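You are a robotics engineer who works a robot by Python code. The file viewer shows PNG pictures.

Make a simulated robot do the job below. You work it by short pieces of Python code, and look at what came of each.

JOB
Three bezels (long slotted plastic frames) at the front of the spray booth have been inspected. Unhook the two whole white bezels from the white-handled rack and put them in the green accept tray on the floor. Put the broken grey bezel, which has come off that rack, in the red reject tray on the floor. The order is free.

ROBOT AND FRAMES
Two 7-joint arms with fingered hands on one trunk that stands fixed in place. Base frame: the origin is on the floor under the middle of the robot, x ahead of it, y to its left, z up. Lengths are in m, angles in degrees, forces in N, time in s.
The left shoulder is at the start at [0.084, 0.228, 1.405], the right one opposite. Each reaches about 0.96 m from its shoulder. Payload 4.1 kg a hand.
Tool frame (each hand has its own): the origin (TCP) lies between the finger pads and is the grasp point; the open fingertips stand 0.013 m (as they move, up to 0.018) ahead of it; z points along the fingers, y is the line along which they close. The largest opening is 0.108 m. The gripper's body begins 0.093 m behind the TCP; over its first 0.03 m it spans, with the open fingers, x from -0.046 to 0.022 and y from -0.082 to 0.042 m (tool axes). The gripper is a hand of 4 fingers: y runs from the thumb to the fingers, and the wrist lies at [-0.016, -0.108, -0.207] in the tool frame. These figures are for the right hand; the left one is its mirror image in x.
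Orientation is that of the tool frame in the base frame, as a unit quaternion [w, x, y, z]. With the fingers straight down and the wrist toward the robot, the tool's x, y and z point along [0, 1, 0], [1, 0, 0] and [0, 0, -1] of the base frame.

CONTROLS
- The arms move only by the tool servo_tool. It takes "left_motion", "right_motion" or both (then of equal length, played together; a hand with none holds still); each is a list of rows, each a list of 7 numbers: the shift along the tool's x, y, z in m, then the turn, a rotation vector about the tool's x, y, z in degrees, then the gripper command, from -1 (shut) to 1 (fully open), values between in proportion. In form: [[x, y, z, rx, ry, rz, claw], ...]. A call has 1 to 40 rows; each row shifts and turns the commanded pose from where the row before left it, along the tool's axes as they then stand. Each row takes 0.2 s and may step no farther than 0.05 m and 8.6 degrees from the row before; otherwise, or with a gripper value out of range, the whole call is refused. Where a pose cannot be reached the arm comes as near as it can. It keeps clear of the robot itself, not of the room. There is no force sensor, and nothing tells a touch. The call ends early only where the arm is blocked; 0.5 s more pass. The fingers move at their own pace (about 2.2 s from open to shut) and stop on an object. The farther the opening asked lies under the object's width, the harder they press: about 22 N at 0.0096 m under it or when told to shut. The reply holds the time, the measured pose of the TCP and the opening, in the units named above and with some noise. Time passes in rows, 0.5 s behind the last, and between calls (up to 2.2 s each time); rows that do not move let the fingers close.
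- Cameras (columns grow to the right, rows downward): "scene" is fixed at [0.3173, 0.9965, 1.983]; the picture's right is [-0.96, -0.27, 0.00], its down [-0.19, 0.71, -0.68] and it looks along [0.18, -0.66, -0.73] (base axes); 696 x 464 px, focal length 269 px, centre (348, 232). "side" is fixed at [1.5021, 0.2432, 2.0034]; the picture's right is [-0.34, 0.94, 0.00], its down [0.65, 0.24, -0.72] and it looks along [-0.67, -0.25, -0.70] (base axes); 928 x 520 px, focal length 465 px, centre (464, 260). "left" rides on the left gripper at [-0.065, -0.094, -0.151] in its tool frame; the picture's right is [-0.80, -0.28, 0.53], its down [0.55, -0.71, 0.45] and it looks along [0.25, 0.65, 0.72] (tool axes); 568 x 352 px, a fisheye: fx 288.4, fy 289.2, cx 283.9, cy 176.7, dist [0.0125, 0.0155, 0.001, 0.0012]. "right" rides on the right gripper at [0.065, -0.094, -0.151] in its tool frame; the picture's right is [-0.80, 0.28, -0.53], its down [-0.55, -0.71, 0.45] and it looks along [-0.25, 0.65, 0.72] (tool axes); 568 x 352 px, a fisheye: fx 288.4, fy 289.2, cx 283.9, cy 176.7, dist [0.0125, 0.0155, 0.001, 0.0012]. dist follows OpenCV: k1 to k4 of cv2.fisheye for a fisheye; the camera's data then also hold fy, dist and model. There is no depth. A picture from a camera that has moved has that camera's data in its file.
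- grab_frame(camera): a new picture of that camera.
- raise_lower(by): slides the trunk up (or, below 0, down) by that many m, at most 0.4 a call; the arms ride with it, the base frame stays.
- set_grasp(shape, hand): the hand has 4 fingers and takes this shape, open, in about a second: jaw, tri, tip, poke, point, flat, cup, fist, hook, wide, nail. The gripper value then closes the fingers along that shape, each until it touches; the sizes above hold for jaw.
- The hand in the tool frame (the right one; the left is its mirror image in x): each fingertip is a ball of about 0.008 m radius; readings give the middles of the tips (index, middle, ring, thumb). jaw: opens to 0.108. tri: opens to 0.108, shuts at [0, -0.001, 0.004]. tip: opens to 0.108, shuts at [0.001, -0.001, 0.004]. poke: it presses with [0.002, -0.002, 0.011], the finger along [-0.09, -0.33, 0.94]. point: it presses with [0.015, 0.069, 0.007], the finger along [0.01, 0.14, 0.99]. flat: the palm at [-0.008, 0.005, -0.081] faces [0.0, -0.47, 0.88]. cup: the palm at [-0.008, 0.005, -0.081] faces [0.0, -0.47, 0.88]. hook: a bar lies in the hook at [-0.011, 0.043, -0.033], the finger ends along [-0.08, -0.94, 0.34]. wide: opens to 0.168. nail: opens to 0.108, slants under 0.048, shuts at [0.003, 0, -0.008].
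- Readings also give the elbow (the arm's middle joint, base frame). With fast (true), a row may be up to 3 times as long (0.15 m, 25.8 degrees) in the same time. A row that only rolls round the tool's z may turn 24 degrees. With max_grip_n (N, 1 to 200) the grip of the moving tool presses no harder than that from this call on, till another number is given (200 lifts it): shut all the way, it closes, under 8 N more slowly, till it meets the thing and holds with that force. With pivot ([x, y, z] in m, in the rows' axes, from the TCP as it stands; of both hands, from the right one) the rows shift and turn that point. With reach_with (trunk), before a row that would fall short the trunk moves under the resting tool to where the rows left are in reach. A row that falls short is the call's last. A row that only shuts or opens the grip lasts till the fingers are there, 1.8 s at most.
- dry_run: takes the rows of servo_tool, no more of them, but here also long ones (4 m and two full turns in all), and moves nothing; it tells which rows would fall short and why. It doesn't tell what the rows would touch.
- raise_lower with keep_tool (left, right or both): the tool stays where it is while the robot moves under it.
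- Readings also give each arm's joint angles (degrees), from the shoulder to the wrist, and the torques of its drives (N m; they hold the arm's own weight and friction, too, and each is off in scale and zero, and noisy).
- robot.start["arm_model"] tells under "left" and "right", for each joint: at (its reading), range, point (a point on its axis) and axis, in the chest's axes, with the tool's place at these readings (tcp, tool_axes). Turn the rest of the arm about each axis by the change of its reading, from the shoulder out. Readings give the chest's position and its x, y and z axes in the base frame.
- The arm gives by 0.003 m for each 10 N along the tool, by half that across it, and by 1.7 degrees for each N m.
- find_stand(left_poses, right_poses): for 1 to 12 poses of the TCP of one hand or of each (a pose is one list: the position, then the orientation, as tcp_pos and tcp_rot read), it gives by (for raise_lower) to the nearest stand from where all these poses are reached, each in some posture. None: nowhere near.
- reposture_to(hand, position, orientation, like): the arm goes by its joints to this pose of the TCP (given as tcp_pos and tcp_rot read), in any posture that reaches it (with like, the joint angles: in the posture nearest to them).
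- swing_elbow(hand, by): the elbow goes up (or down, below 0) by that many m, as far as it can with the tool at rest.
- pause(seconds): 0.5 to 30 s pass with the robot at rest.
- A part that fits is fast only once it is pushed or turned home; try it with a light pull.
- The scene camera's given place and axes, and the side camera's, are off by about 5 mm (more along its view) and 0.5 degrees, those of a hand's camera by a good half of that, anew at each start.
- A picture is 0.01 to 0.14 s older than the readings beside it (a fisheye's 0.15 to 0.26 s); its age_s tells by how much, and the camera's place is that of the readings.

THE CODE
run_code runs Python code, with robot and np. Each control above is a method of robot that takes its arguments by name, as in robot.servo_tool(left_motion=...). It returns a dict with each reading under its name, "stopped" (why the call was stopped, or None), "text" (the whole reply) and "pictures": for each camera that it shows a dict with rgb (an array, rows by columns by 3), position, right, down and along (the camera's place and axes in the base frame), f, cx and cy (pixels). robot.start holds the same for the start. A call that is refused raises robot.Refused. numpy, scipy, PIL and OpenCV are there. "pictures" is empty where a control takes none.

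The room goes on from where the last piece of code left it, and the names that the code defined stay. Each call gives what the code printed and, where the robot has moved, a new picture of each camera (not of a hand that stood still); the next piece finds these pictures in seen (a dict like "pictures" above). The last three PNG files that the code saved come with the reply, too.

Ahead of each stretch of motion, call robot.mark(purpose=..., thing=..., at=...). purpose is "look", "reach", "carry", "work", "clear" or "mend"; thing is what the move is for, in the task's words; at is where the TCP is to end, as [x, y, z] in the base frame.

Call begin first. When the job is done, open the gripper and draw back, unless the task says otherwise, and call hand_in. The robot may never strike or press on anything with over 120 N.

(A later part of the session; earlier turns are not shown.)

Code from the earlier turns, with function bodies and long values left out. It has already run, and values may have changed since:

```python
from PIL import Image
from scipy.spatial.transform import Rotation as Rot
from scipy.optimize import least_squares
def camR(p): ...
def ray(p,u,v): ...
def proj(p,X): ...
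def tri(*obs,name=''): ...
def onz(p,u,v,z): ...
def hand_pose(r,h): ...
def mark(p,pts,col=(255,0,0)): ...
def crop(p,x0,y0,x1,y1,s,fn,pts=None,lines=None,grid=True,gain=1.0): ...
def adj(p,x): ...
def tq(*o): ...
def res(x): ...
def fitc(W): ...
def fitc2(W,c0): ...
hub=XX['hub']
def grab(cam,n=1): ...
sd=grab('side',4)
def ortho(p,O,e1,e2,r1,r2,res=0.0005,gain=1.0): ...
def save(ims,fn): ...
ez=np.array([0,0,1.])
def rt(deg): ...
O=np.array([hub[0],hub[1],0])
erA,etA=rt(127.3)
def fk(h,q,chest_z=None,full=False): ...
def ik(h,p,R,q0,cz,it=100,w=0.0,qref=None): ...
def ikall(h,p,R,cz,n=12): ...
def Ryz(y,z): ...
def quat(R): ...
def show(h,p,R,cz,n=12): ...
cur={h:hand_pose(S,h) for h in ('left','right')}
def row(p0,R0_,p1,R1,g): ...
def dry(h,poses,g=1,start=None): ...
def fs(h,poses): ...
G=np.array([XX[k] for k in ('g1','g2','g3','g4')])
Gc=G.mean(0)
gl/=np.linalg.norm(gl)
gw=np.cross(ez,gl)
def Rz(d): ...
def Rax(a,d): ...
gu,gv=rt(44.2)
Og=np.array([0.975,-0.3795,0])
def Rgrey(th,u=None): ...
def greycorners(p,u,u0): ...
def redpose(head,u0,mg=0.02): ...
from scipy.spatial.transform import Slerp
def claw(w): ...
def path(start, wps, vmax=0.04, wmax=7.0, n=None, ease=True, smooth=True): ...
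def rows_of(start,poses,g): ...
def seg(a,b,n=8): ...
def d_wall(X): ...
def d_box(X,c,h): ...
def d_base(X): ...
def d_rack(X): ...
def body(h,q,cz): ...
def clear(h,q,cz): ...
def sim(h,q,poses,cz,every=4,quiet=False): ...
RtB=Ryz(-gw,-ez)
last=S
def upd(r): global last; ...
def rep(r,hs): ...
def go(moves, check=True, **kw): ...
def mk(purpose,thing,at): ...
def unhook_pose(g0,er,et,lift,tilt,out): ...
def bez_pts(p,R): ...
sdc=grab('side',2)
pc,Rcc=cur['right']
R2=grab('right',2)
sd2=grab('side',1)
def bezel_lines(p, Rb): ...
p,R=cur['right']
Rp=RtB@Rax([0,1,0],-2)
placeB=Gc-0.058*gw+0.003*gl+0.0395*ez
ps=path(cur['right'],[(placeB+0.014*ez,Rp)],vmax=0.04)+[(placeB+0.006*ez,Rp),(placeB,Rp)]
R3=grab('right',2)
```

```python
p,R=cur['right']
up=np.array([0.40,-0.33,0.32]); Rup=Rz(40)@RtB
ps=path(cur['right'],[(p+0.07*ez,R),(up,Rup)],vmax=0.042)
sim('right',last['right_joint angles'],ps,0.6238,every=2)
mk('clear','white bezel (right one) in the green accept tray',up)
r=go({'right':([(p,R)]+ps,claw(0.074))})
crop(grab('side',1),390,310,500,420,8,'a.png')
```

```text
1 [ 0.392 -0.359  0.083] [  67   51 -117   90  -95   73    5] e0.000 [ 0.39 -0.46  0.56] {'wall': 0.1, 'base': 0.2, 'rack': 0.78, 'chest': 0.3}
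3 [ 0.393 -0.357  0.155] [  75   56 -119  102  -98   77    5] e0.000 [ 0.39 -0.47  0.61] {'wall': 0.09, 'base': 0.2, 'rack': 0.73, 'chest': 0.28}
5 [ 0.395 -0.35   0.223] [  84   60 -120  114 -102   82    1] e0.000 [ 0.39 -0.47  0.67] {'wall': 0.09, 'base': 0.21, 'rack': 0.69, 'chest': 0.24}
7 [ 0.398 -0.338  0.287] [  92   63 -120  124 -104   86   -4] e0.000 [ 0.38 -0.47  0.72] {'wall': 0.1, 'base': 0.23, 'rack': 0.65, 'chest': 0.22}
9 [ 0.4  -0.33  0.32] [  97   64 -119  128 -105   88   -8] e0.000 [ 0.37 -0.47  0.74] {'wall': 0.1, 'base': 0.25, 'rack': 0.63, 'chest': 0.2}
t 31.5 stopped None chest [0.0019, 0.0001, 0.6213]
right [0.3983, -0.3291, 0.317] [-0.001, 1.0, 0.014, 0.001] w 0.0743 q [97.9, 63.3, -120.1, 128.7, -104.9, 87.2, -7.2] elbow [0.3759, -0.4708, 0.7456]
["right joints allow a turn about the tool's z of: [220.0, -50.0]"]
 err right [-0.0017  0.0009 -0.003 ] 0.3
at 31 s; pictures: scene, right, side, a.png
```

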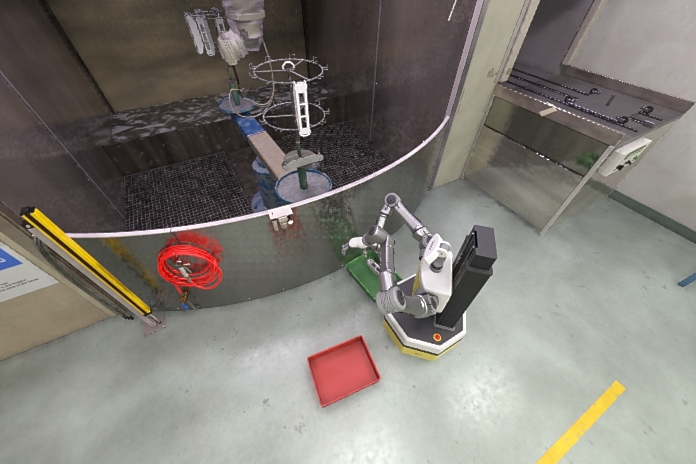

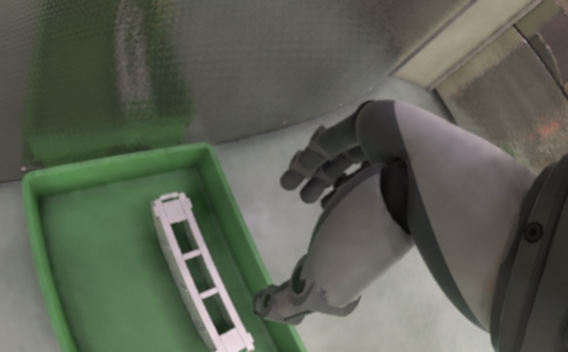

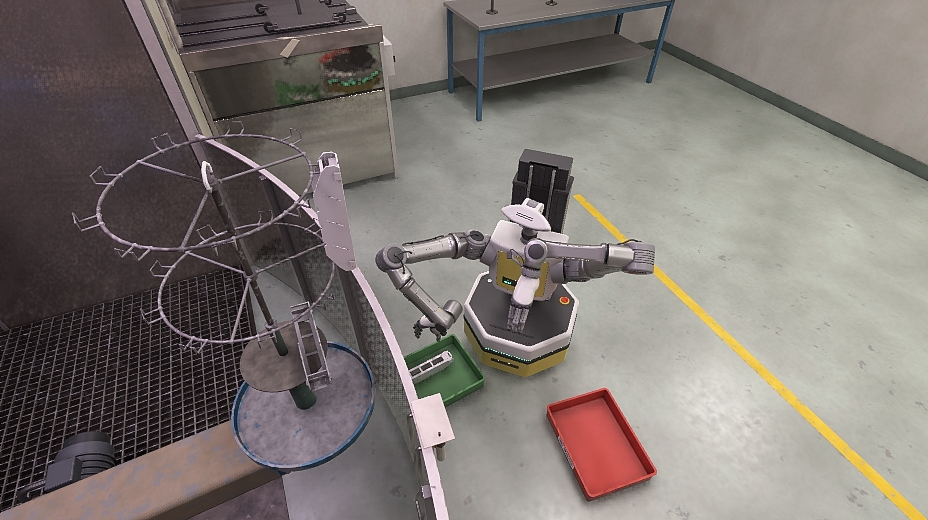

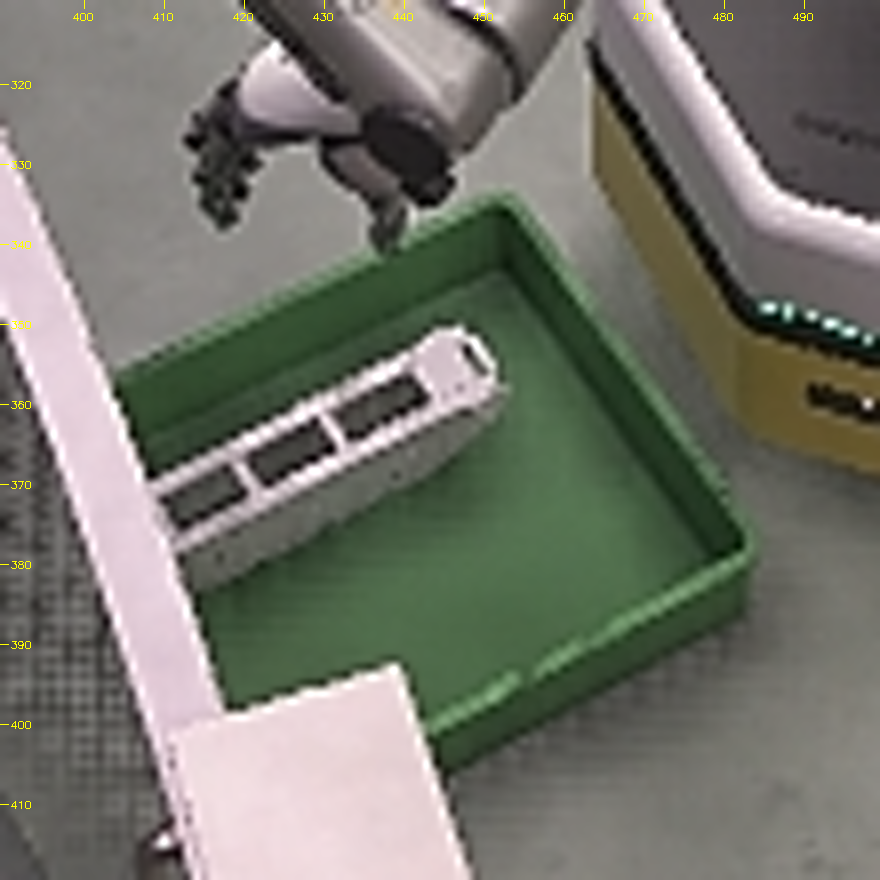

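```python
def body(h,q,cz):
    t,R,pts,ax=fk(h,q,cz,True); m=1 if h=='right' else -1
    a5,a6=ax[4],ax[5]; st=np.linalg.lstsq(np.c_[a5,-a6],pts[5]-pts[4],rcond=None)[0]; fe=pts[4]+st[0]*a5
    wr=pts[5]; hd=(t+R@[-0.016*m,-0.03,-0.105])-wr; hd/=np.linalg.norm(hd)
    B=[(seg(pts[1],pts[3]),0.06),(seg(pts[3],pts[4],3),0.06),(seg(pts[4],fe),0.042),(seg(fe,wr,3),0.042),(seg(wr-0.02*hd,wr+0.13*hd),0.042),((t+R@[0.065*m,-0.094,-0.151])[None],0.025),
       (seg(t+R@[-0.012*m,0.03,-0.07],t+R@[-0.012*m,-0.03,-0.1],3),0.035)]
    return np.vstack([b for b,r in B]),np.concatenate([[r]*len(b) for b,r in B])
th=np.radians(np.arange(0,360,2)); ring=np.c_[np.cos(th),np.sin(th),0*th]
rackpts=[O+0.177*ring+z*ez for z in (1.29,1.525)]+[seg(np.array([1.019,-0.426,1.0]),hub,40)]
for a in range(28,388,60):
    er,et=rt(a); rackpts+=[np.array([O+r_*er+t_*et+z*ez for r_ in (0.19,0.205) for t_ in (-.015,.015) for z in (1.29,1.31)])]
for a in np.arange(7,367,40):
    er,et=rt(a); rackpts+=[np.array([O+r_*er+t_*et+z*ez for r_ in (0.19,0.205) for t_ in (-.015,.015) for z in (1.525,1.545)])]
rackpts=np.vstack(rackpts)
Apts=np.array([O+r_*erA+t_*etA+z*ez for r_ in (0.165,0.195,0.225) for t_ in (-.027,0,.027) for z in np.linspace(1.265,1.537,12)])
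obst=np.vstack([rackpts,Apts])
def d_rack(X): return np.linalg.norm(X[:,None]-obst[None],axis=2).min(1)
for thg in (38,45):
  for cz in (1.17,1.22):
    pG=Og-0.02*gu+0.0265*gv+1.042*ez; RG=Rgrey(thg)
    st=(cur['right'][0]+(cz-0.6213)*ez,cur['right'][1])
    w=[(np.array([0.55,-0.37,1.03]),Slerp([0,1],Rot.from_matrix([st[1],RG]))(0.35).as_matrix()),(pG+0.065*ez-0.09*gu,RG),(pG,RG),(pG+0.015*ez,RG)]
    print(thg,cz); Q=sim('right',last['right_joint angles'],path(st,w),cz,every=4)
    print(clear('right',Q[-1],cz))
```

```text
38 1.17
3 [ 0.467 -0.349  0.963] [ 111   77 -118  128 -105   86  -26] e0.000 [ 0.3  -0.52  1.35] {'wall': 0.18, 'base': 0.8, 'rack': 0.34, 'chest': 0.24}
7 [ 0.575 -0.376  1.041] [ 115   85 -115  116 -109   74  -47] e0.000 [ 0.25 -0.54  1.36] {'wall': 0.19, 'base': 0.88, 'rack': 0.26, 'chest': 0.31}
11 [ 0.721 -0.413  1.085] [ 109   83 -111   91 -106   48  -67] e0.000 [ 0.27 -0.54  1.34] {'wall': 0.22, 'base': 0.88, 'rack': 0.16, 'chest': 0.39}
15 [ 0.861 -0.437  1.107] [  90   72  -99   59  -75   23 -108] e0.000 [ 0.34 -0.52  1.27] {'wall': 0.26, 'base': 0.87, 'rack': 0.07, 'chest': 0.44}
19 [ 0.942 -0.374  1.043] [  81   54  -92   38  -65   19 -122] e0.000 [ 0.41 -0.44  1.2 ] {'wall': 0.21, 'base': 0.87, 'rack': 0.07, 'chest': 0.44}
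20 [ 0.942 -0.374  1.057] [  83   54  -93   38  -65   20 -121] e0.000 [ 0.41 -0.44  1.21] {'wall': 0.22, 'base': 0.87, 'rack': 0.07, 'chest': 0.44}
{'wall': np.float64(0.21999353395242274), 'base': np.float64(0.8704104564121868), 'rack': np.float64(0.06544309671581275), 'chest': np.float64(0.4432321414540444)}
38 1.22
3 [ 0.483 -0.353  0.992] [ 108   76 -119  126 -109   82  -26] e0.000 [ 0.31 -0.51  1.39] {'wall': 0.19, 'base': 0.83, 'rack': 0.32, 'chest': 0.25}
7 [ 0.61  -0.385  1.052] [ 110   83 -116  112 -115   65  -45] e0.000 [ 0.27 -0.54  1.39] {'wall': 0.19, 'base': 0.93, 'rack': 0.24, 'chest': 0.34}
11 [ 0.761 -0.421  1.092] [ 102   79 -112   84 -108   37  -66] e0.000 [ 0.3  -0.53  1.37] {'wall': 0.23, 'base': 0.93, 'rack': 0.14, 'chest': 0.4}
15 [ 0.887 -0.435  1.105] [  80   67  -92   52  -67   18 -121] e0.000 [ 0.36 -0.51  1.27] {'wall': 0.26, 'base': 0.92, 'rack': 0.06, 'chest': 0.45}
19 [ 0.942 -0.374  1.057] [  78   52  -91   37  -64   17 -124] e0.000 [ 0.42 -0.44  1.23] {'wall': 0.22, 'base': 0.92, 'rack': 0.07, 'chest': 0.44}
{'wall': np.float64(0.22000751533030785), 'base': np.float64(0.9175349918673821), 'rack': np.float64(0.06542004292677907), 'chest': np.float64(0.44297865313882884)}
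45 1.17
3 [ 0.467 -0.349  0.963] [ 111   77 -118  127 -105   86  -27] e0.000 [ 0.3  -0.51  1.35] {'wall': 0.18, 'base': 0.8, 'rack': 0.34, 'chest': 0.24}
7 [ 0.575 -0.376  1.041] [ 116   84 -115  114 -107   76  -49] e0.000 [ 0.26 -0.54  1.36] {'wall': 0.19, 'base': 0.88, 'rack': 0.26, 'chest': 0.32}
11 [ 0.721 -0.413  1.085] [ 109   81 -111   89 -104   52  -71] e0.000 [ 0.28 -0.53  1.35] {'wall': 0.22, 'base': 0.88, 'rack': 0.15, 'chest': 0.39}
15 [ 0.861 -0.437  1.107] [  93   70 -100   56  -77   30 -110] e0.000 [ 0.35 -0.5   1.28] {'wall': 0.27, 'base': 0.87, 'rack': 0.06, 'chest': 0.44}
19 [ 0.942 -0.374  1.043] [  84   52  -95   34  -68   27 -122] e0.000 [ 0.42 -0.43  1.21] {'wall': 0.22, 'base': 0.87, 'rack': 0.06, 'chest': 0.44}
20 [ 0.942 -0.374  1.057] [  85   52  -95   34  -68   28 -121] e0.000 [ 0.42 -0.43  1.22] {'wall': 0.23, 'base': 0.87, 'rack': 0.06, 'chest': 0.44}
{'wall': np.float64(0.22942435143605774), 'base': np.float64(0.8714412680441326), 'rack': np.float64(0.05659066953727256), 'chest': np.float64(0.44080738425305904)}
45 1.22
3 [ 0.483 -0.353  0.992] [ 108   76 -119  125 -108   83  -27] e0.000 [ 0.31 -0.51  1.39] {'wall': 0.19, 'base': 0.84, 'rack': 0.32, 'chest': 0.26}
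7 [ 0.61  -0.385  1.052] [ 110   82 -116  110 -112   67  -48] e0.000 [ 0.27 -0.53  1.4 ] {'wall': 0.19, 'base': 0.93, 'rack': 0.23, 'chest': 0.35}
11 [ 0.761 -0.421  1.092] [ 103   77 -112   82 -104   41  -72] e0.000 [ 0.31 -0.52  1.37] {'wall': 0.24, 'base': 0.93, 'rack': 0.13, 'chest': 0.4}
15 [ 0.887 -0.435  1.105] [  84   65  -95   49  -71   25 -119] e0.000 [ 0.37 -0.49  1.29] {'wall': 0.27, 'base': 0.92, 'rack': 0.04, 'chest': 0.45}
19 [ 0.942 -0.374  1.057] [  81   50  -94   33  -68   24 -122] e0.000 [ 0.43 -0.42  1.24] {'wall': 0.23, 'base': 0.92, 'rack': 0.06, 'chest': 0.44}
{'wall': np.float64(0.22943358887797485), 'base': np.float64(0.9199264994527201), 'rack': np.float64(0.05658557047388001), 'chest': np.float64(0.441537105092832)}
at 31 s; pictures: none, as the robot has not moved
```

```python
pG=Og-0.02*gu+0.0265*gv+1.043*ez; RG=Rgrey(45)
mk('reach','broken grey bezel',pG)
for by in (0.4,0.17):
    r=robot.raise_lower(by=by); upd(r); rep(r,['right'])
    if r['stopped']: break
cz=last['chest position'][2]; st=cur['right']
preG=pG+0.06*ez-0.06*gu
w=[(np.array([0.55,-0.37,1.03]),Slerp([0,1],Rot.from_matrix([st[1],RG]))(0.35).as_matrix()),(preG-0.08*gu*0+np.array([-0.08,0,0.004]),Slerp([0,1],Rot.from_matrix([st[1],RG]))(0.93).as_matrix()),(preG,RG)]
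ps=path(st,w,vmax=0.042)
Q=sim('right',last['right_joint angles'],ps,cz,every=3)
print(min(d_wall(np.array([p+R@[x,y,0.012] for p,R in ps for x in (-0.04,0.02) for y in (-0.06,0.06)]))))
r=go({'right':(ps,np.linspace(claw(0.074),claw(0.04),len(ps)))})
```

```text
t 36.9 stopped None chest [0.0045, -0.0008, 1.0214]
right [0.3991, -0.3298, 0.7163] [-0.001, 1.0, 0.014, 0.001] w 0.0743 q [97.9, 63.2, -120.4, 128.8, -105.0, 87.0, -6.9] elbow [0.3767, -0.471, 1.1454]
t 39.5 stopped None chest [0.0042, 0.0, 1.1898]
right [0.399, -0.3295, 0.8874] [-0.001, 1.0, 0.014, 0.001] w 0.0743 q [98.2, 63.4, -120.4, 129.1, -104.8, 87.2, -6.9] elbow [0.3734, -0.4706, 1.3109]
2 [ 0.455 -0.346  0.956] [ 108   74 -119  127 -106   86  -23] e0.000 [ 0.32 -0.5   1.36] {'wall': 0.18, 'base': 0.79, 'rack': 0.34, 'chest': 0.24}
5 [ 0.546 -0.369  1.028] [ 114   82 -117  118 -108   78  -42] e0.000 [ 0.27 -0.53  1.38] {'wall': 0.18, 'base': 0.89, 'rack': 0.28, 'chest': 0.3}
8 [ 0.654 -0.394  1.074] [ 112   84 -114  103 -109   61  -59] e0.000 [ 0.26 -0.54  1.37] {'wall': 0.21, 'base': 0.9, 'rack': 0.2, 'chest': 0.37}
11 [ 0.774 -0.414  1.104] [ 104   78 -110   80  -99   38  -79] e0.000 [ 0.3  -0.53  1.35] {'wall': 0.25, 'base': 0.9, 'rack': 0.12, 'chest': 0.41}
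14 [ 0.885 -0.416  1.104] [  90   65  -99   52  -75   27 -112] e0.000 [ 0.37 -0.49  1.28] {'wall': 0.27, 'base': 0.89, 'rack': 0.04, 'chest': 0.44}
15 [ 0.899 -0.416  1.103] [  88   63  -96   47  -71   27 -118] e0.000 [ 0.38 -0.48  1.27] {'wall': 0.27, 'base': 0.89, 'rack': 0.03, 'chest': 0.44}
0.12396772693507638
t 43.9 stopped None chest [0.0051, -0.0002, 1.1933]
right [0.9, -0.4173, 1.1034] [-0.142, 0.856, 0.348, 0.354] w 0.0414 q [87.8, 63.9, -95.4, 48.9, -74.7, 27.6, -114.8] elbow [0.3781, -0.4841, 1.2743]
["right joints allow a turn about the tool's z of: [50.0, -30.0]"]
 err right [ 0.0008 -0.001   0.0004] 0.24
at 44 s; pictures: scene, right, left, side
```

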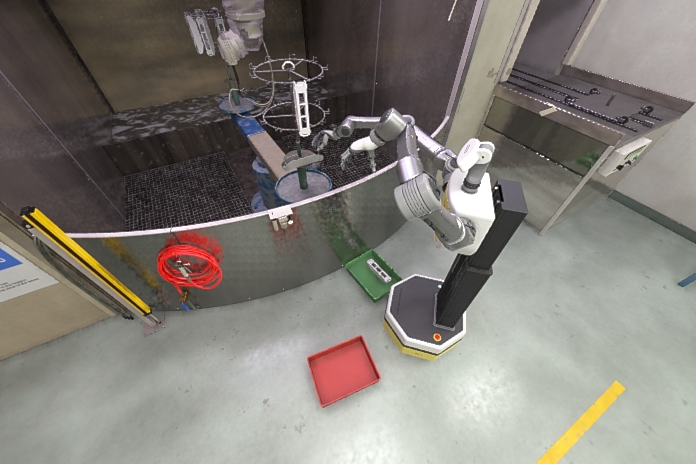

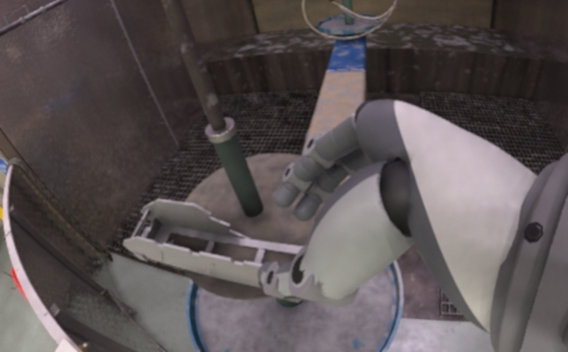

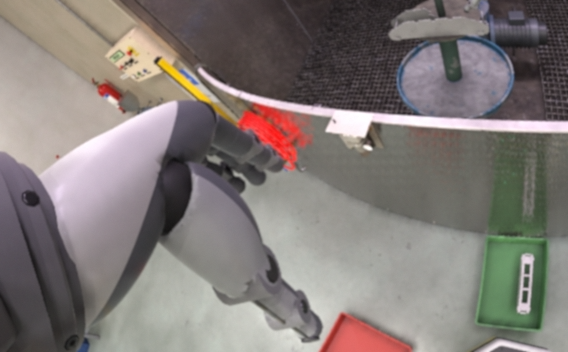

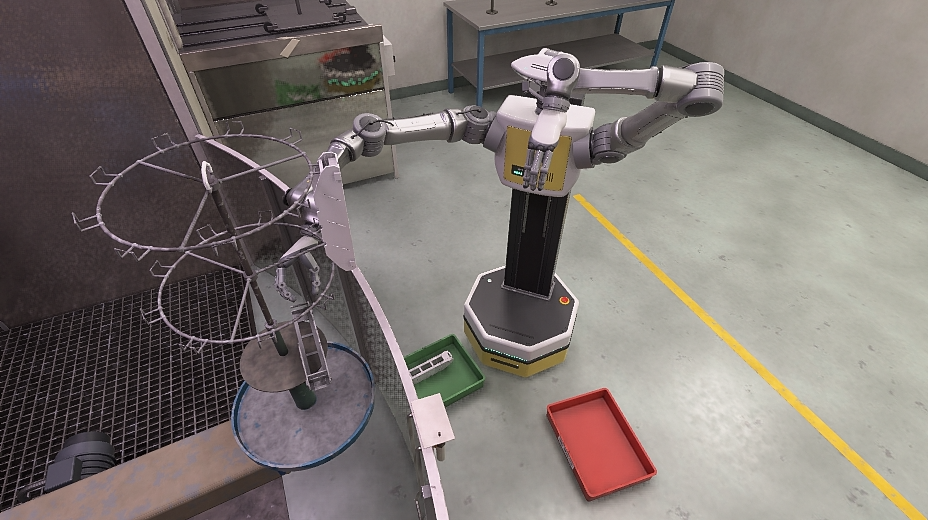

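```python
R4=grab('right',3); sd4=grab('side',2)
Rg=np.array([gu,np.cross(ez,gu),ez]).T
p,R=cur['right']
crop(R4,110,170,330,310,5,'a.png',lines=bezel_lines(Og+0.011*gu+0.002*gv+1.001*ez,Rg),pts=[pG+RG@np.array(t) for t in last['right_fingertips']])
crop(sd4,255,220,350,400,6,'b.png',pts=[p+R@np.array(t) for t in last['right_fingertips']],lines=[[pG-0.1*gu+0.015*ez,pG+0.1*gu+0.015*ez]])
Image.fromarray(np.vstack([ortho(R4,Og+0.027*gv,gu,ez,(-0.16,0.16),(0.98,1.10)),ortho(R4,Og-0.021*gv,gu,ez,(-0.16,0.16),(0.98,1.10)),ortho(R4,Og+1.003*ez,gu,gv,(-0.16,0.16),(-0.09,0.06))])).save('c.png')
print(last['right_fingertips'])
```

```text
[[0.0078, 0.0276, 0.0042], [-0.0099, 0.0279, 0.0037], [-0.0271, 0.029, 0.0003], [-0.0021, -0.0281, 0.0029]]
at 44 s; pictures: a.png, b.png, c.png
```

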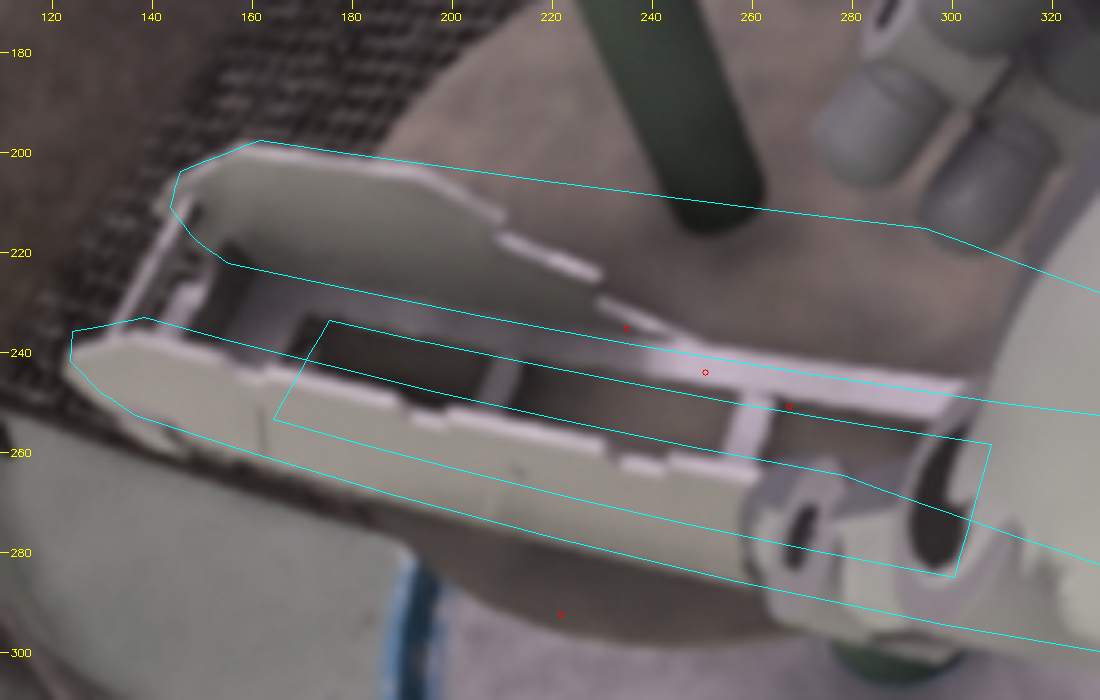

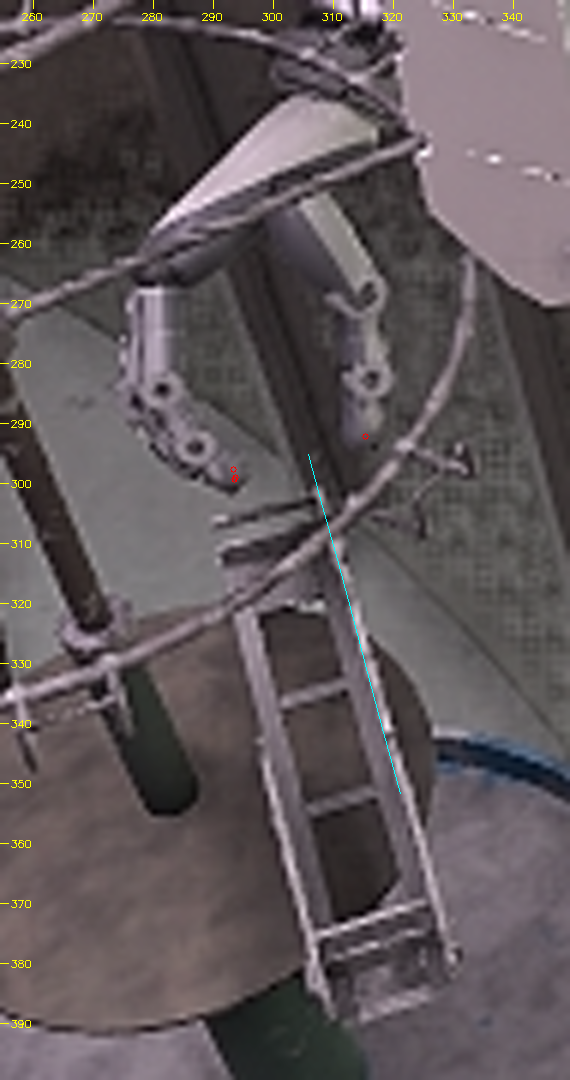

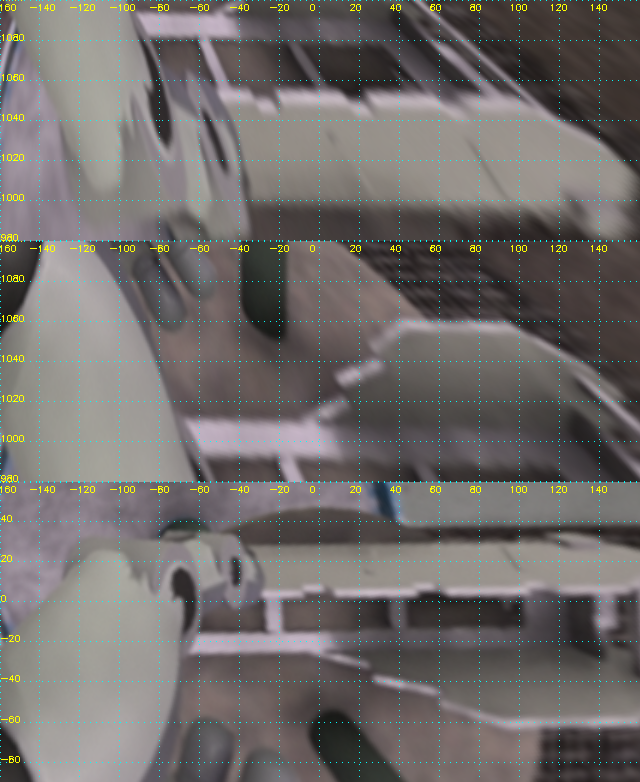

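```python
pG=Og-0.017*gu+0.028*gv+1.041*ez
ps=path(cur['right'],[(pG+0.022*ez-0.012*gu,RG),(pG,RG)],vmax=0.028)
g=list(np.linspace(claw(0.04),claw(0.026),len(ps)))
r=go({'right':(ps+[ps[-1]],g+[-1])},max_grip_n=20)
R5=grab('right',2); sd5=grab('side',2)
print(last['right_fingertips'])
crop(R5,60,130,400,352,3,'a.png',lines=bezel_lines(Og+0.014*gu+0.0035*gv+1.0*ez,Rg))
crop(sd5,255,250,350,400,7,'b.png')
```

```text
t 47.7 stopped None chest [0.0055, -0.0001, 1.1932]
right [0.9408, -0.3721, 1.041] [-0.141, 0.856, 0.348, 0.355] w 0.0 q [83.1, 52.6, -94.2, 37.5, -73.8, 24.5, -116.3] elbow [0.4194, -0.433, 1.2263]
["right joints allow a turn about the tool's z of: [30.0, -10.0]"]
 err right [-0.0025 -0.0008  0.    ] 0.35
[[0.0102, 0.0049, 0.0051], [-0.0092, 0.0059, 0.0027], [-0.0275, 0.0061, -0.0001], [0.0013, -0.0077, 0.0036]]
at 48 s; pictures: scene, right, side, a.png, b.png
```

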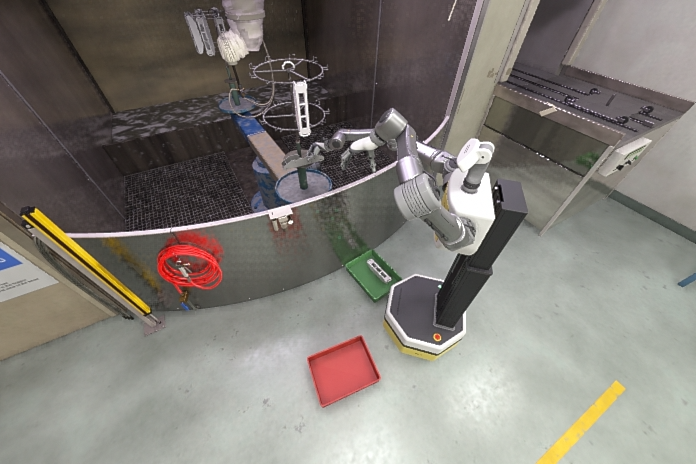

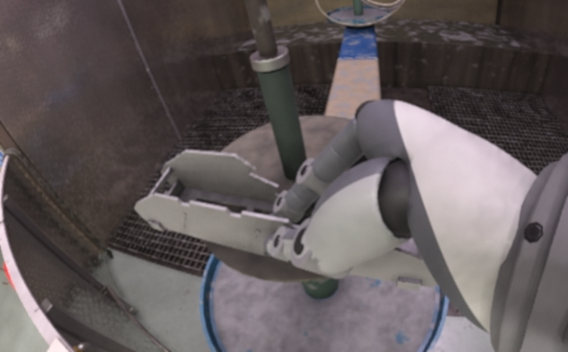

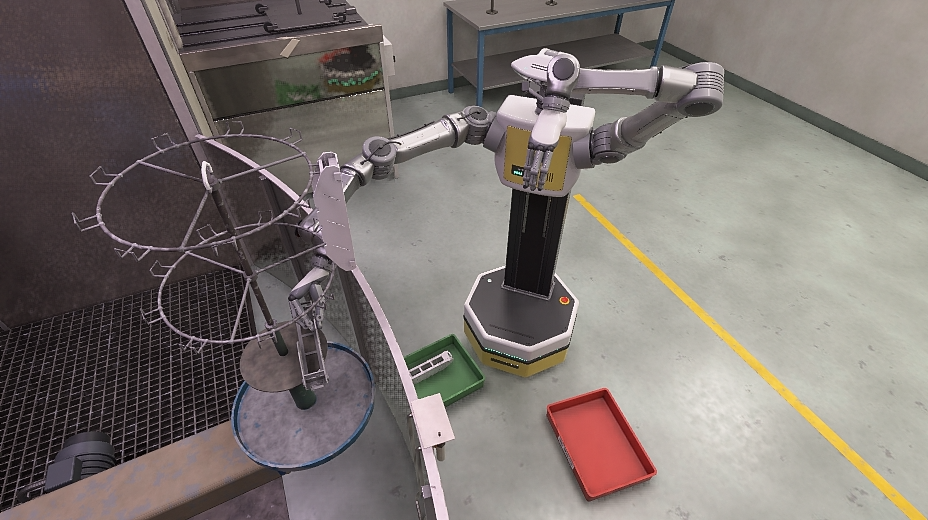

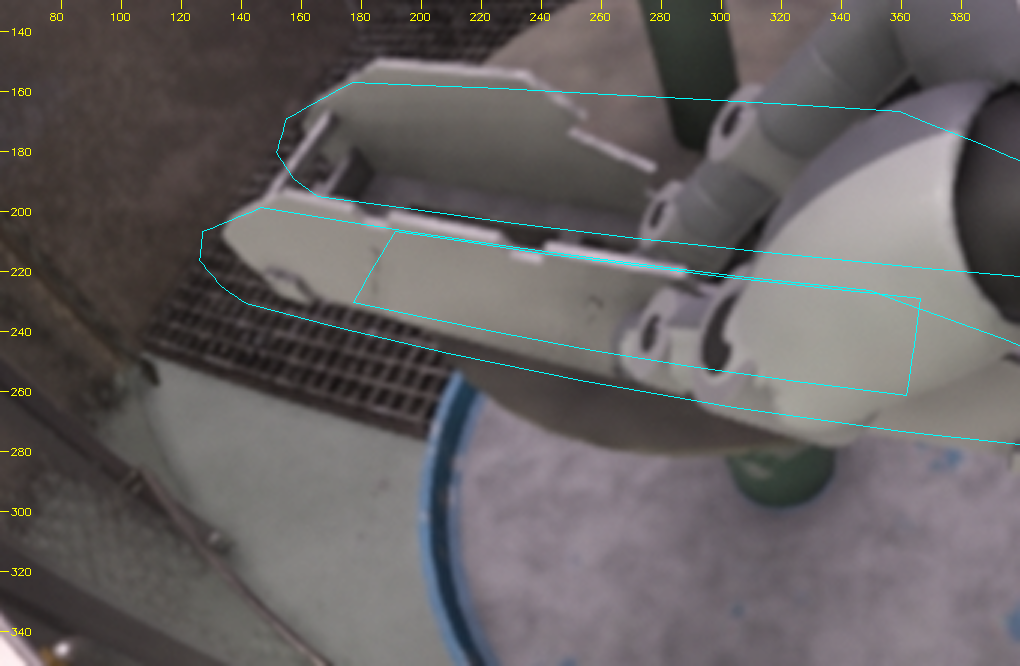

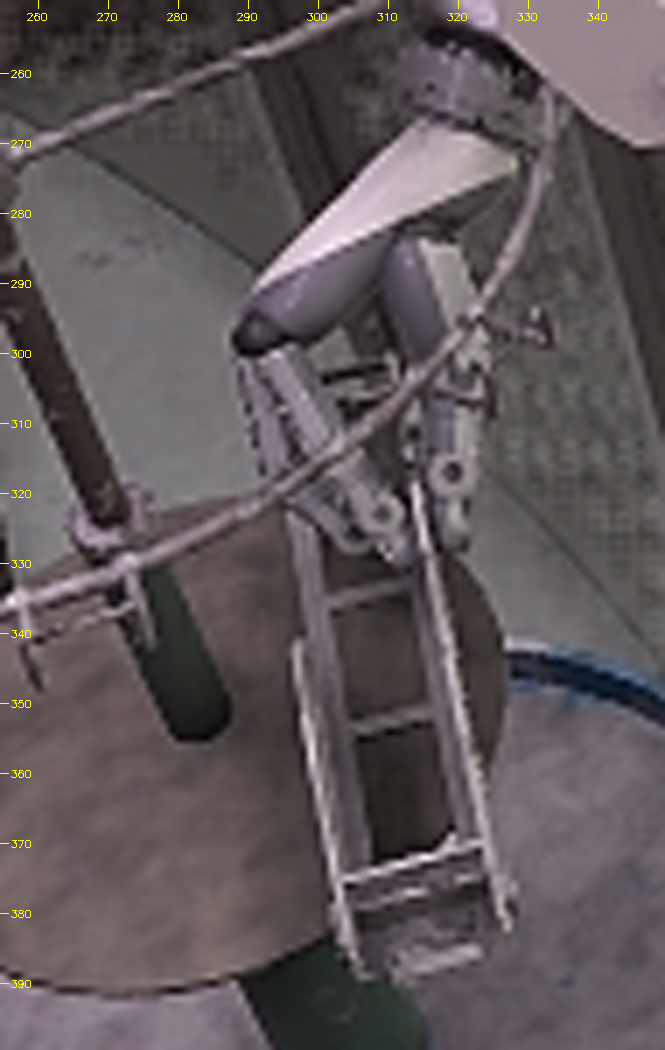

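```python
pH=np.array([0.52,-0.07,1.14])
mk('carry','broken grey bezel: off the disc to the left hand, which reaches the red reject tray',pH)
p,R=cur['right']; gG=(p,R)
r=go({'right':([(p+0.004*ez,R),(p+0.012*ez+0.001*gv,R),(p+0.02*ez+0.004*gv,R)],-1)})
R6=grab('right',2); sd6=grab('side',2)
print(last['right_fingertips'])
a=crop(R5,110,130,450,300,3,None); b=crop(R6,110,130,450,300,3,None)
Image.fromarray(np.vstack([a,b])).save('a.png')
crop(sd6,255,250,350,400,7,'b.png')
```

```text
t 49.6 stopped None chest [0.0056, -0.0, 1.1933]
right [0.9398, -0.3697, 1.0632] [-0.142, 0.857, 0.348, 0.353] w 0.0 q [85.3, 53.7, -94.8, 39.0, -74.8, 26.2, -114.7] elbow [0.4176, -0.435, 1.2417]
["right joints allow a turn about the tool's z of: [30.0, -20.0]"]
 err right [ 0.0018 -0.0005  0.0022] 0.28
[[0.0107, 0.0068, 0.0044], [-0.0085, 0.0074, 0.0026], [-0.0271, 0.0056, -0.0003], [0.0013, -0.007, 0.0029]]
at 50 s; pictures: scene, right, side, a.png, b.png
```

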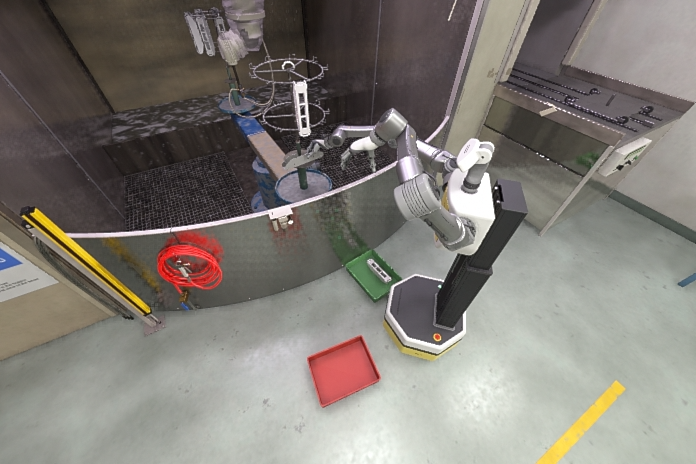

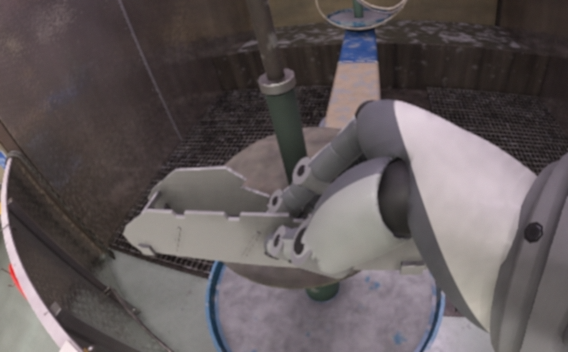

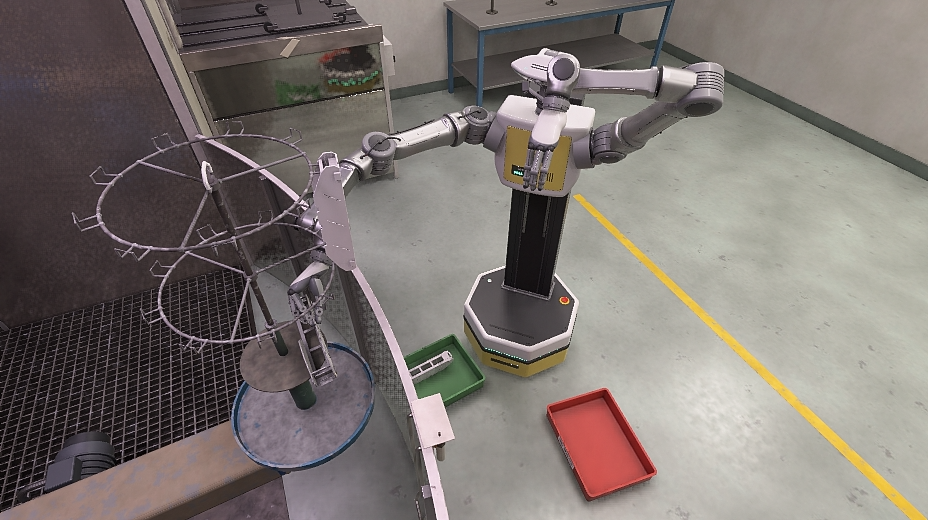

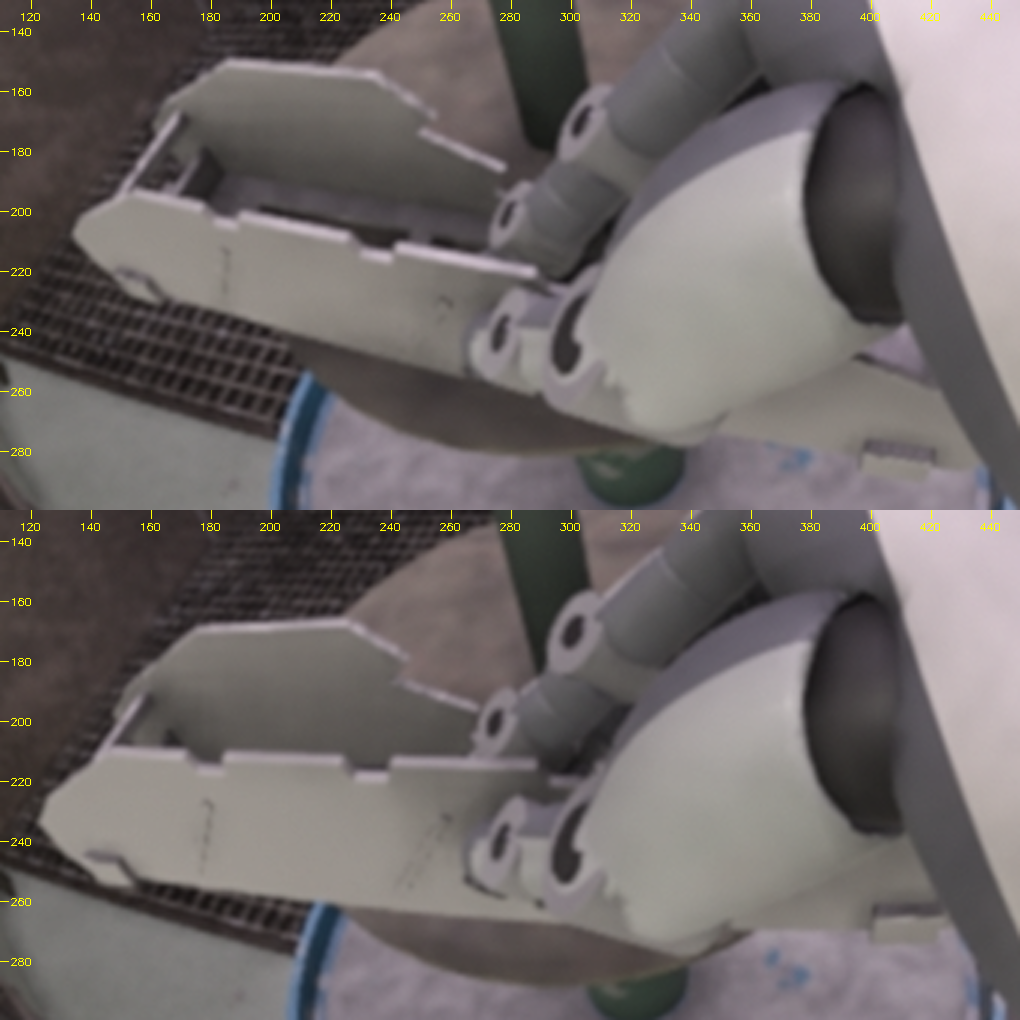

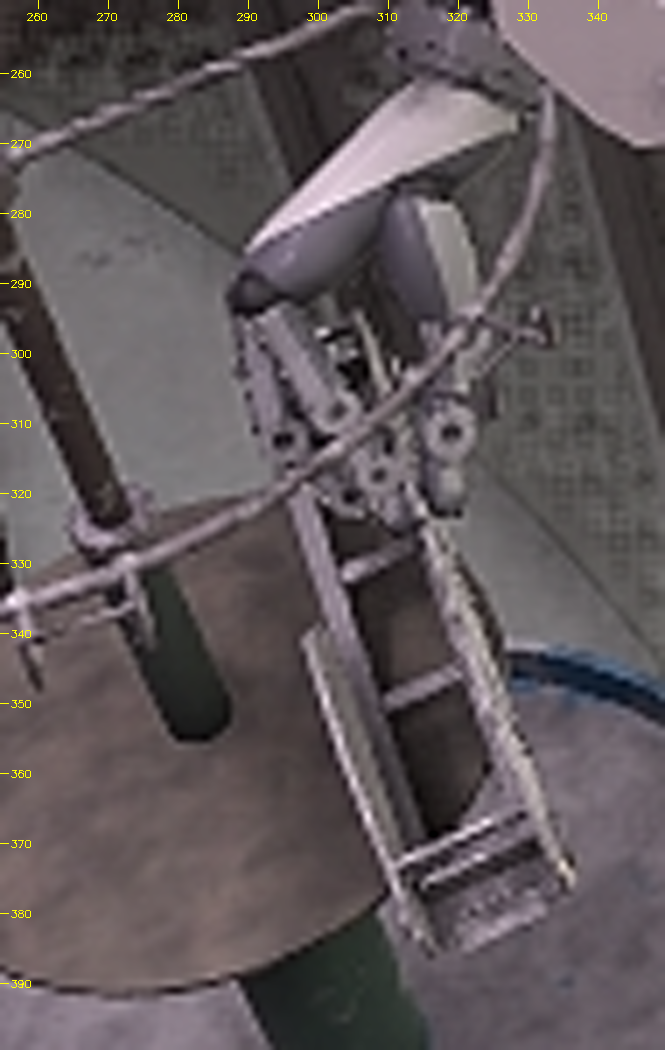

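```python
def onplane(p,u,v,P0,n):
    o,d=ray(p,u,v); return o+d*((P0-o)@n)/(d@n)
Og0=Og+0.011*gu+0.0035*gv+1.0*ez   # bezel frame origin as it lay
tob=lambda X:Rg.T@(X-Og0)
M={}
for n,uv in dict(n1a=(155,240.5),n1b=(163,242.5),n2a=(189.5,249.5),n2b=(199,252),n3a=(231,258),tip=(123.5,243)).items(): M[n]=tob(onplane(R4,*uv,Og+0.028*gv,gv))
for n,uv in dict(f1=(158,198.5),f2=(194,203.5),f3=(211,212.5),f4=(209,217),f5=(230,224.5)).items(): M[n]=tob(onplane(R4,*uv,Og-0.021*gv,gv))
for n,uv in dict(b1l=(301.5,336.5),b1r=(312.5,333.3),b2l=(305.7,354.8),b2r=(317.3,351.3)).items(): M[n]=tob(onz(sd,*uv,1.003))
for n,uv in dict(cl=(307.3,375.5),cr=(326,369.7)).items(): M[n]=tob(onz(sd,*uv,1.039))
for k in M: print(k,M[k])
def fitpose(ob,p0,R0_,M=M):
    def rs(x):
        Rr_=Rot.from_rotvec(x[:3]).as_matrix()@R0_; return np.concatenate([proj(c,p0+x[3:]+Rr_@M[n])-uv for c,n,uv in ob])
    o=least_squares(rs,np.zeros(6),loss='soft_l1'); print('res',np.round(o.fun,1)); return p0+o.x[3:],Rot.from_rotvec(o.x[:3]).as_matrix()@R0_
ob=[(R6,n,uv) for n,uv in dict(n1a=(173,210.5),n1b=(184.5,211.5),n2a=(224.5,213),n2b=(239.5,213.5),n3a=(288,214),tip=(123,233),f1=(176,169),f2=(226,167),f3=(245,179),f4=(243,186),f5=(270,195.5)).items()]
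ob+=[(sd6,n,uv) for n,uv in dict(b1l=(303.5,331.5),b1r=(314.5,327.5),b2l=(309.5,350),b2r=(321,345.5),cl=(311.5,373),cr=(330,365.5)).items()]
pb,Rb=fitpose(ob,Og0+0.02*ez,Rg)
p,R=cur['right']
print('rot in tool axes',np.degrees(Rot.from_matrix(R.T@Rb@Rg.T@R).as_rotvec()))
print(np.array([pb+Rb@[a,b,0] for a in (-0.12,0,0.09,0.12) for b in (-0.025,0.025)]))
print('TCP in bezel frame',Rb.T@(p-pb),[Rb.T@(p+R@np.array(t)-pb) for t in last['right_fingertips']])
crop(R6,110,130,450,300,3,'a.png',lines=bezel_lines(pb,Rb))
```

```text
n1a [0.0557 0.0245 0.0541]
n1b [0.0442 0.0245 0.0544]
n2a [0.0107 0.0245 0.0539]
n2b [-0.0001  0.0245  0.0535]
n3a [-0.0349  0.0245  0.056 ]
tip [0.1358 0.0245 0.021 ]
f1 [ 0.0824 -0.0245  0.0587]
f2 [ 0.0297 -0.0245  0.0595]
f3 [ 0.0133 -0.0245  0.048 ]
f4 [ 0.0198 -0.0245  0.0391]
f5 [-0.0032 -0.0245  0.0312]
b1l [-0.0429 -0.0177  0.003 ]
b1r [-0.0416  0.011   0.003 ]
b2l [ 0.0196 -0.0182  0.003 ]
b2r [0.0211 0.0111 0.003 ]
cl [ 0.1083 -0.0222  0.039 ]
cr [0.1106 0.0219 0.039 ]
res [ 0.  -0.3  0.3 -0.9 -0.1  0.4 -0.8  1.   0.1 -0.5  1.3 -1.4 -0.3  0.5 -0.5  0.4  1.9 -0.3 -0.5  1.4 -0.  -0.4 -0.2  0.9 -0.9 -0.   0.3  0.3 -0.4 -0.4  1.2
 -1.   0.3 -2.1]
rot in tool axes [10.2754 -2.0757  3.6914]
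[[ 0.9116 -0.4679  1.0163]
 [ 0.8747 -0.4354  1.025 ]
 [ 0.9904 -0.3775  1.0128]
 [ 0.9534 -0.3449  1.0215]
 [ 1.0495 -0.3096  1.0102]
 [ 1.0125 -0.2771  1.0189]
 [ 1.0692 -0.287   1.0093]
 [ 1.0322 -0.2545  1.018 ]]
TCP in bezel frame [-0.0288  0.0262  0.0413] [array([-0.0189,  0.0195,  0.0473]), array([-0.0334,  0.0179,  0.0347]), array([-0.0481,  0.0189,  0.0229]), array([-0.0253,  0.0326,  0.0391])]
at 50 s; pictures: a.png
```

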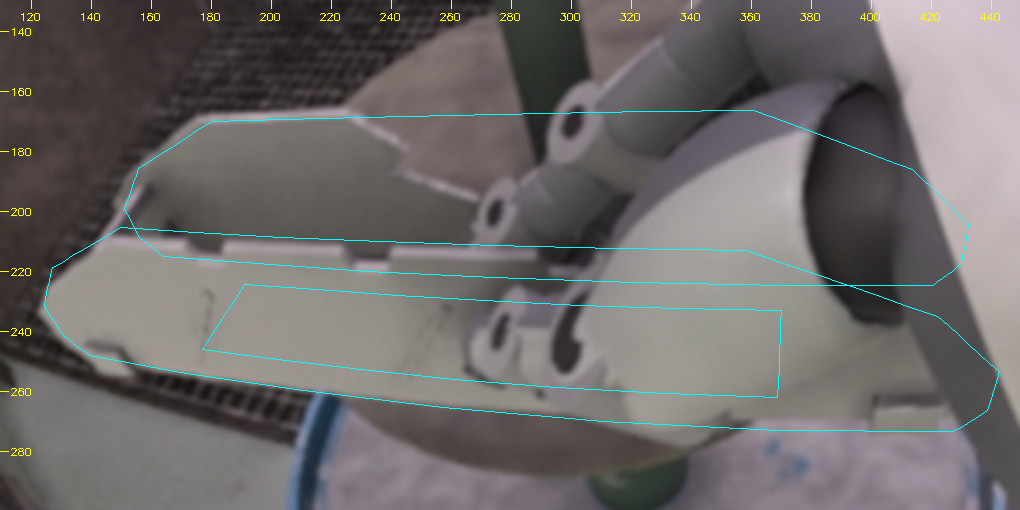

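```python
p,R=cur['right']; hb_p,hb_R=R.T@(pb-p),R.T@Rb
RbH=Rz(88); RH=RbH@hb_R.T; pH=np.array([0.55,-0.08,1.12]); pbH=pH+RH@hb_p
def leftgrasp(pb,Rb,tilt=8):
    u,v,w_=Rb.T; t=np.radians(tilt); return pb+Rb@[0.054,0,0.034], Ryz(-v,-w_*np.cos(t)-u*np.sin(t))
pL,RL=leftgrasp(pbH,RbH); print(pbH,pL,RL)
sl=Slerp([0,1],Rot.from_matrix([R,RH]))
w=[(p+[-0.085,0.055,0.008],sl(0.1).as_matrix()),(p+[-0.22,0.15,0.025],sl(0.5).as_matrix()),(pH,RH)]
psR=path(cur['right'],w,vmax=0.033)
psL=path(cur['left'],[(pL-0.075*RL[:,2],RL)],n=len(psR))
cz=last['chest position'][2]
QR=sim('right',last['right_joint angles'],psR,cz,every=2); QL=sim('left',last['left_joint angles'],psL,cz,every=8)
def armgap(qr,ql,cz):
    A,ra=body('right',qr,cz);B,rb=body('left',ql,cz); return (np.linalg.norm(A[:,None]-B[None],axis=2)-ra[:,None]-rb[None]).min()
print([round(armgap(a,b,cz),3) for a,b in zip(QR,QL)], armgap(QR[-1],ik('left',pL,RL,QL[-1],cz)[0],cz))
bp=np.array([[a,b,c] for a in np.linspace(-.135,.135,7) for b in (-.028,.028) for c in (0,0.058)])
print([round(d_rack((bp@hb_R.T+hb_p)@R_.T+p_).min(),3) for p_,R_ in psR])
print(robot.dry_run(right_motion=rows_of(cur['right'],psR+[psR[-1]]*3,-1),left_motion=rows_of(cur['left'],psL+[(pL-d*RL[:,2],RL) for d in (0.05,0.025,0)],0.6))['text'])
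```

```text
[ 0.5772 -0.0521  1.0787] [0.5791 0.0019 1.1127] [[ 0.0346  0.9994 -0.0049]
 [ 0.9897 -0.0349 -0.1391]
 [-0.1392 -0.     -0.9903]]
1 [ 0.91  -0.351  1.066] [  88   58 -100   50  -81   24 -104] e0.000 [ 0.4  -0.45  1.27] {'wall': 0.22, 'base': 0.9, 'rack': 0.05, 'chest': 0.43}
3 [ 0.856 -0.316  1.071] [  97   64 -109   68  -99   22  -80] e0.000 [ 0.38 -0.47  1.32] {'wall': 0.21, 'base': 0.9, 'rack': 0.09, 'chest': 0.41}
5 [ 0.803 -0.28   1.077] [ 101   69 -109   83 -113   23  -67] e0.000 [ 0.35 -0.49  1.34] {'wall': 0.2, 'base': 0.9, 'rack': 0.14, 'chest': 0.39}
7 [ 0.751 -0.243  1.084] [ 101   73 -105   96 -124   25  -60] e0.000 [ 0.33 -0.51  1.34] {'wall': 0.21, 'base': 0.9, 'rack': 0.15, 'chest': 0.38}
9 [ 0.7   -0.204  1.091] [ 101   77 -102  107 -131   28  -56] e0.000 [ 0.31 -0.52  1.35] {'wall': 0.22, 'base': 0.9, 'rack': 0.17, 'chest': 0.36}
11 [ 0.65  -0.165  1.1  ] [ 101   78  -98  117 -135   31  -53] e0.000 [ 0.3  -0.53  1.35] {'wall': 0.24, 'base': 0.9, 'rack': 0.2, 'chest': 0.32}
13 [ 0.6   -0.124  1.109] [ 101   79  -95  125 -138   34  -50] e0.000 [ 0.3  -0.53  1.35] {'wall': 0.28, 'base': 0.9, 'rack': 0.24, 'chest': 0.27}
15 [ 0.558 -0.087  1.118] [ 102   78  -92  132 -140   38  -48] e0.000 [ 0.3  -0.52  1.35] {'wall': 0.31, 'base': 0.9, 'rack': 0.28, 'chest': 0.23}
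16 [ 0.55 -0.08  1.12] [ 102   77  -91  133 -140   38  -47] e0.000 [ 0.31 -0.52  1.36] {'wall': 0.32, 'base': 0.9, 'rack': 0.29, 'chest': 0.22}
7 [0.543 0.044 1.274] [132  60 -92 124  94 -72  92] e0.000 [0.31 0.4  1.49] {'wall': 0.55, 'base': 0.91, 'rack': 0.39, 'chest': 0.23}
15 [0.578 0.014 1.191] [122  55 -96 125  80 -64 101] e0.000 [0.36 0.38 1.45] {'wall': 0.45, 'base': 0.91, 'rack': 0.35, 'chest': 0.24}
16 [0.579 0.012 1.187] [122  55 -96 125  79 -63 102] e0.000 [0.36 0.38 1.45] {'wall': 0.45, 'base': 0.91, 'rack': 0.34, 'chest': 0.24}
[np.float64(0.342), np.float64(0.341), np.float64(0.341), np.float64(0.34), np.float64(0.34), np.float64(0.326), np.float64(0.298), np.float64(0.272), np.float64(0.249), np.float64(0.228), np.float64(0.21), np.float64(0.187), np.float64(0.16), np.float64(0.137), np.float64(0.117), np.float64(0.106), np.float64(0.102)] 0.0626737330134462
[np.float64(0.054), np.float64(0.077), np.float64(0.108), np.float64(0.14), np.float64(0.172), np.float64(0.175), np.float64(0.175), np.float64(0.176), np.float64(0.183), np.float64(0.195), np.float64(0.208), np.float64(0.225), np.float64(0.241), np.float64(0.257), np.float64(0.272), np.float64(0.285), np.float64(0.292)]
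every row is in reach
left fingertips at the last pose, as now bent (base frame): [[0.639, -0.01, 1.111], [0.64, 0.009, 1.108], [0.641, 0.028, 1.11], [0.518, 0.011, 1.11]]
right fingertips at the last pose, as now bent (base frame): [[0.555, -0.069, 1.124], [0.557, -0.083, 1.112], [0.556, -0.098, 1.1], [0.543, -0.075, 1.116]]
at 50 s; pictures: scene, side
```

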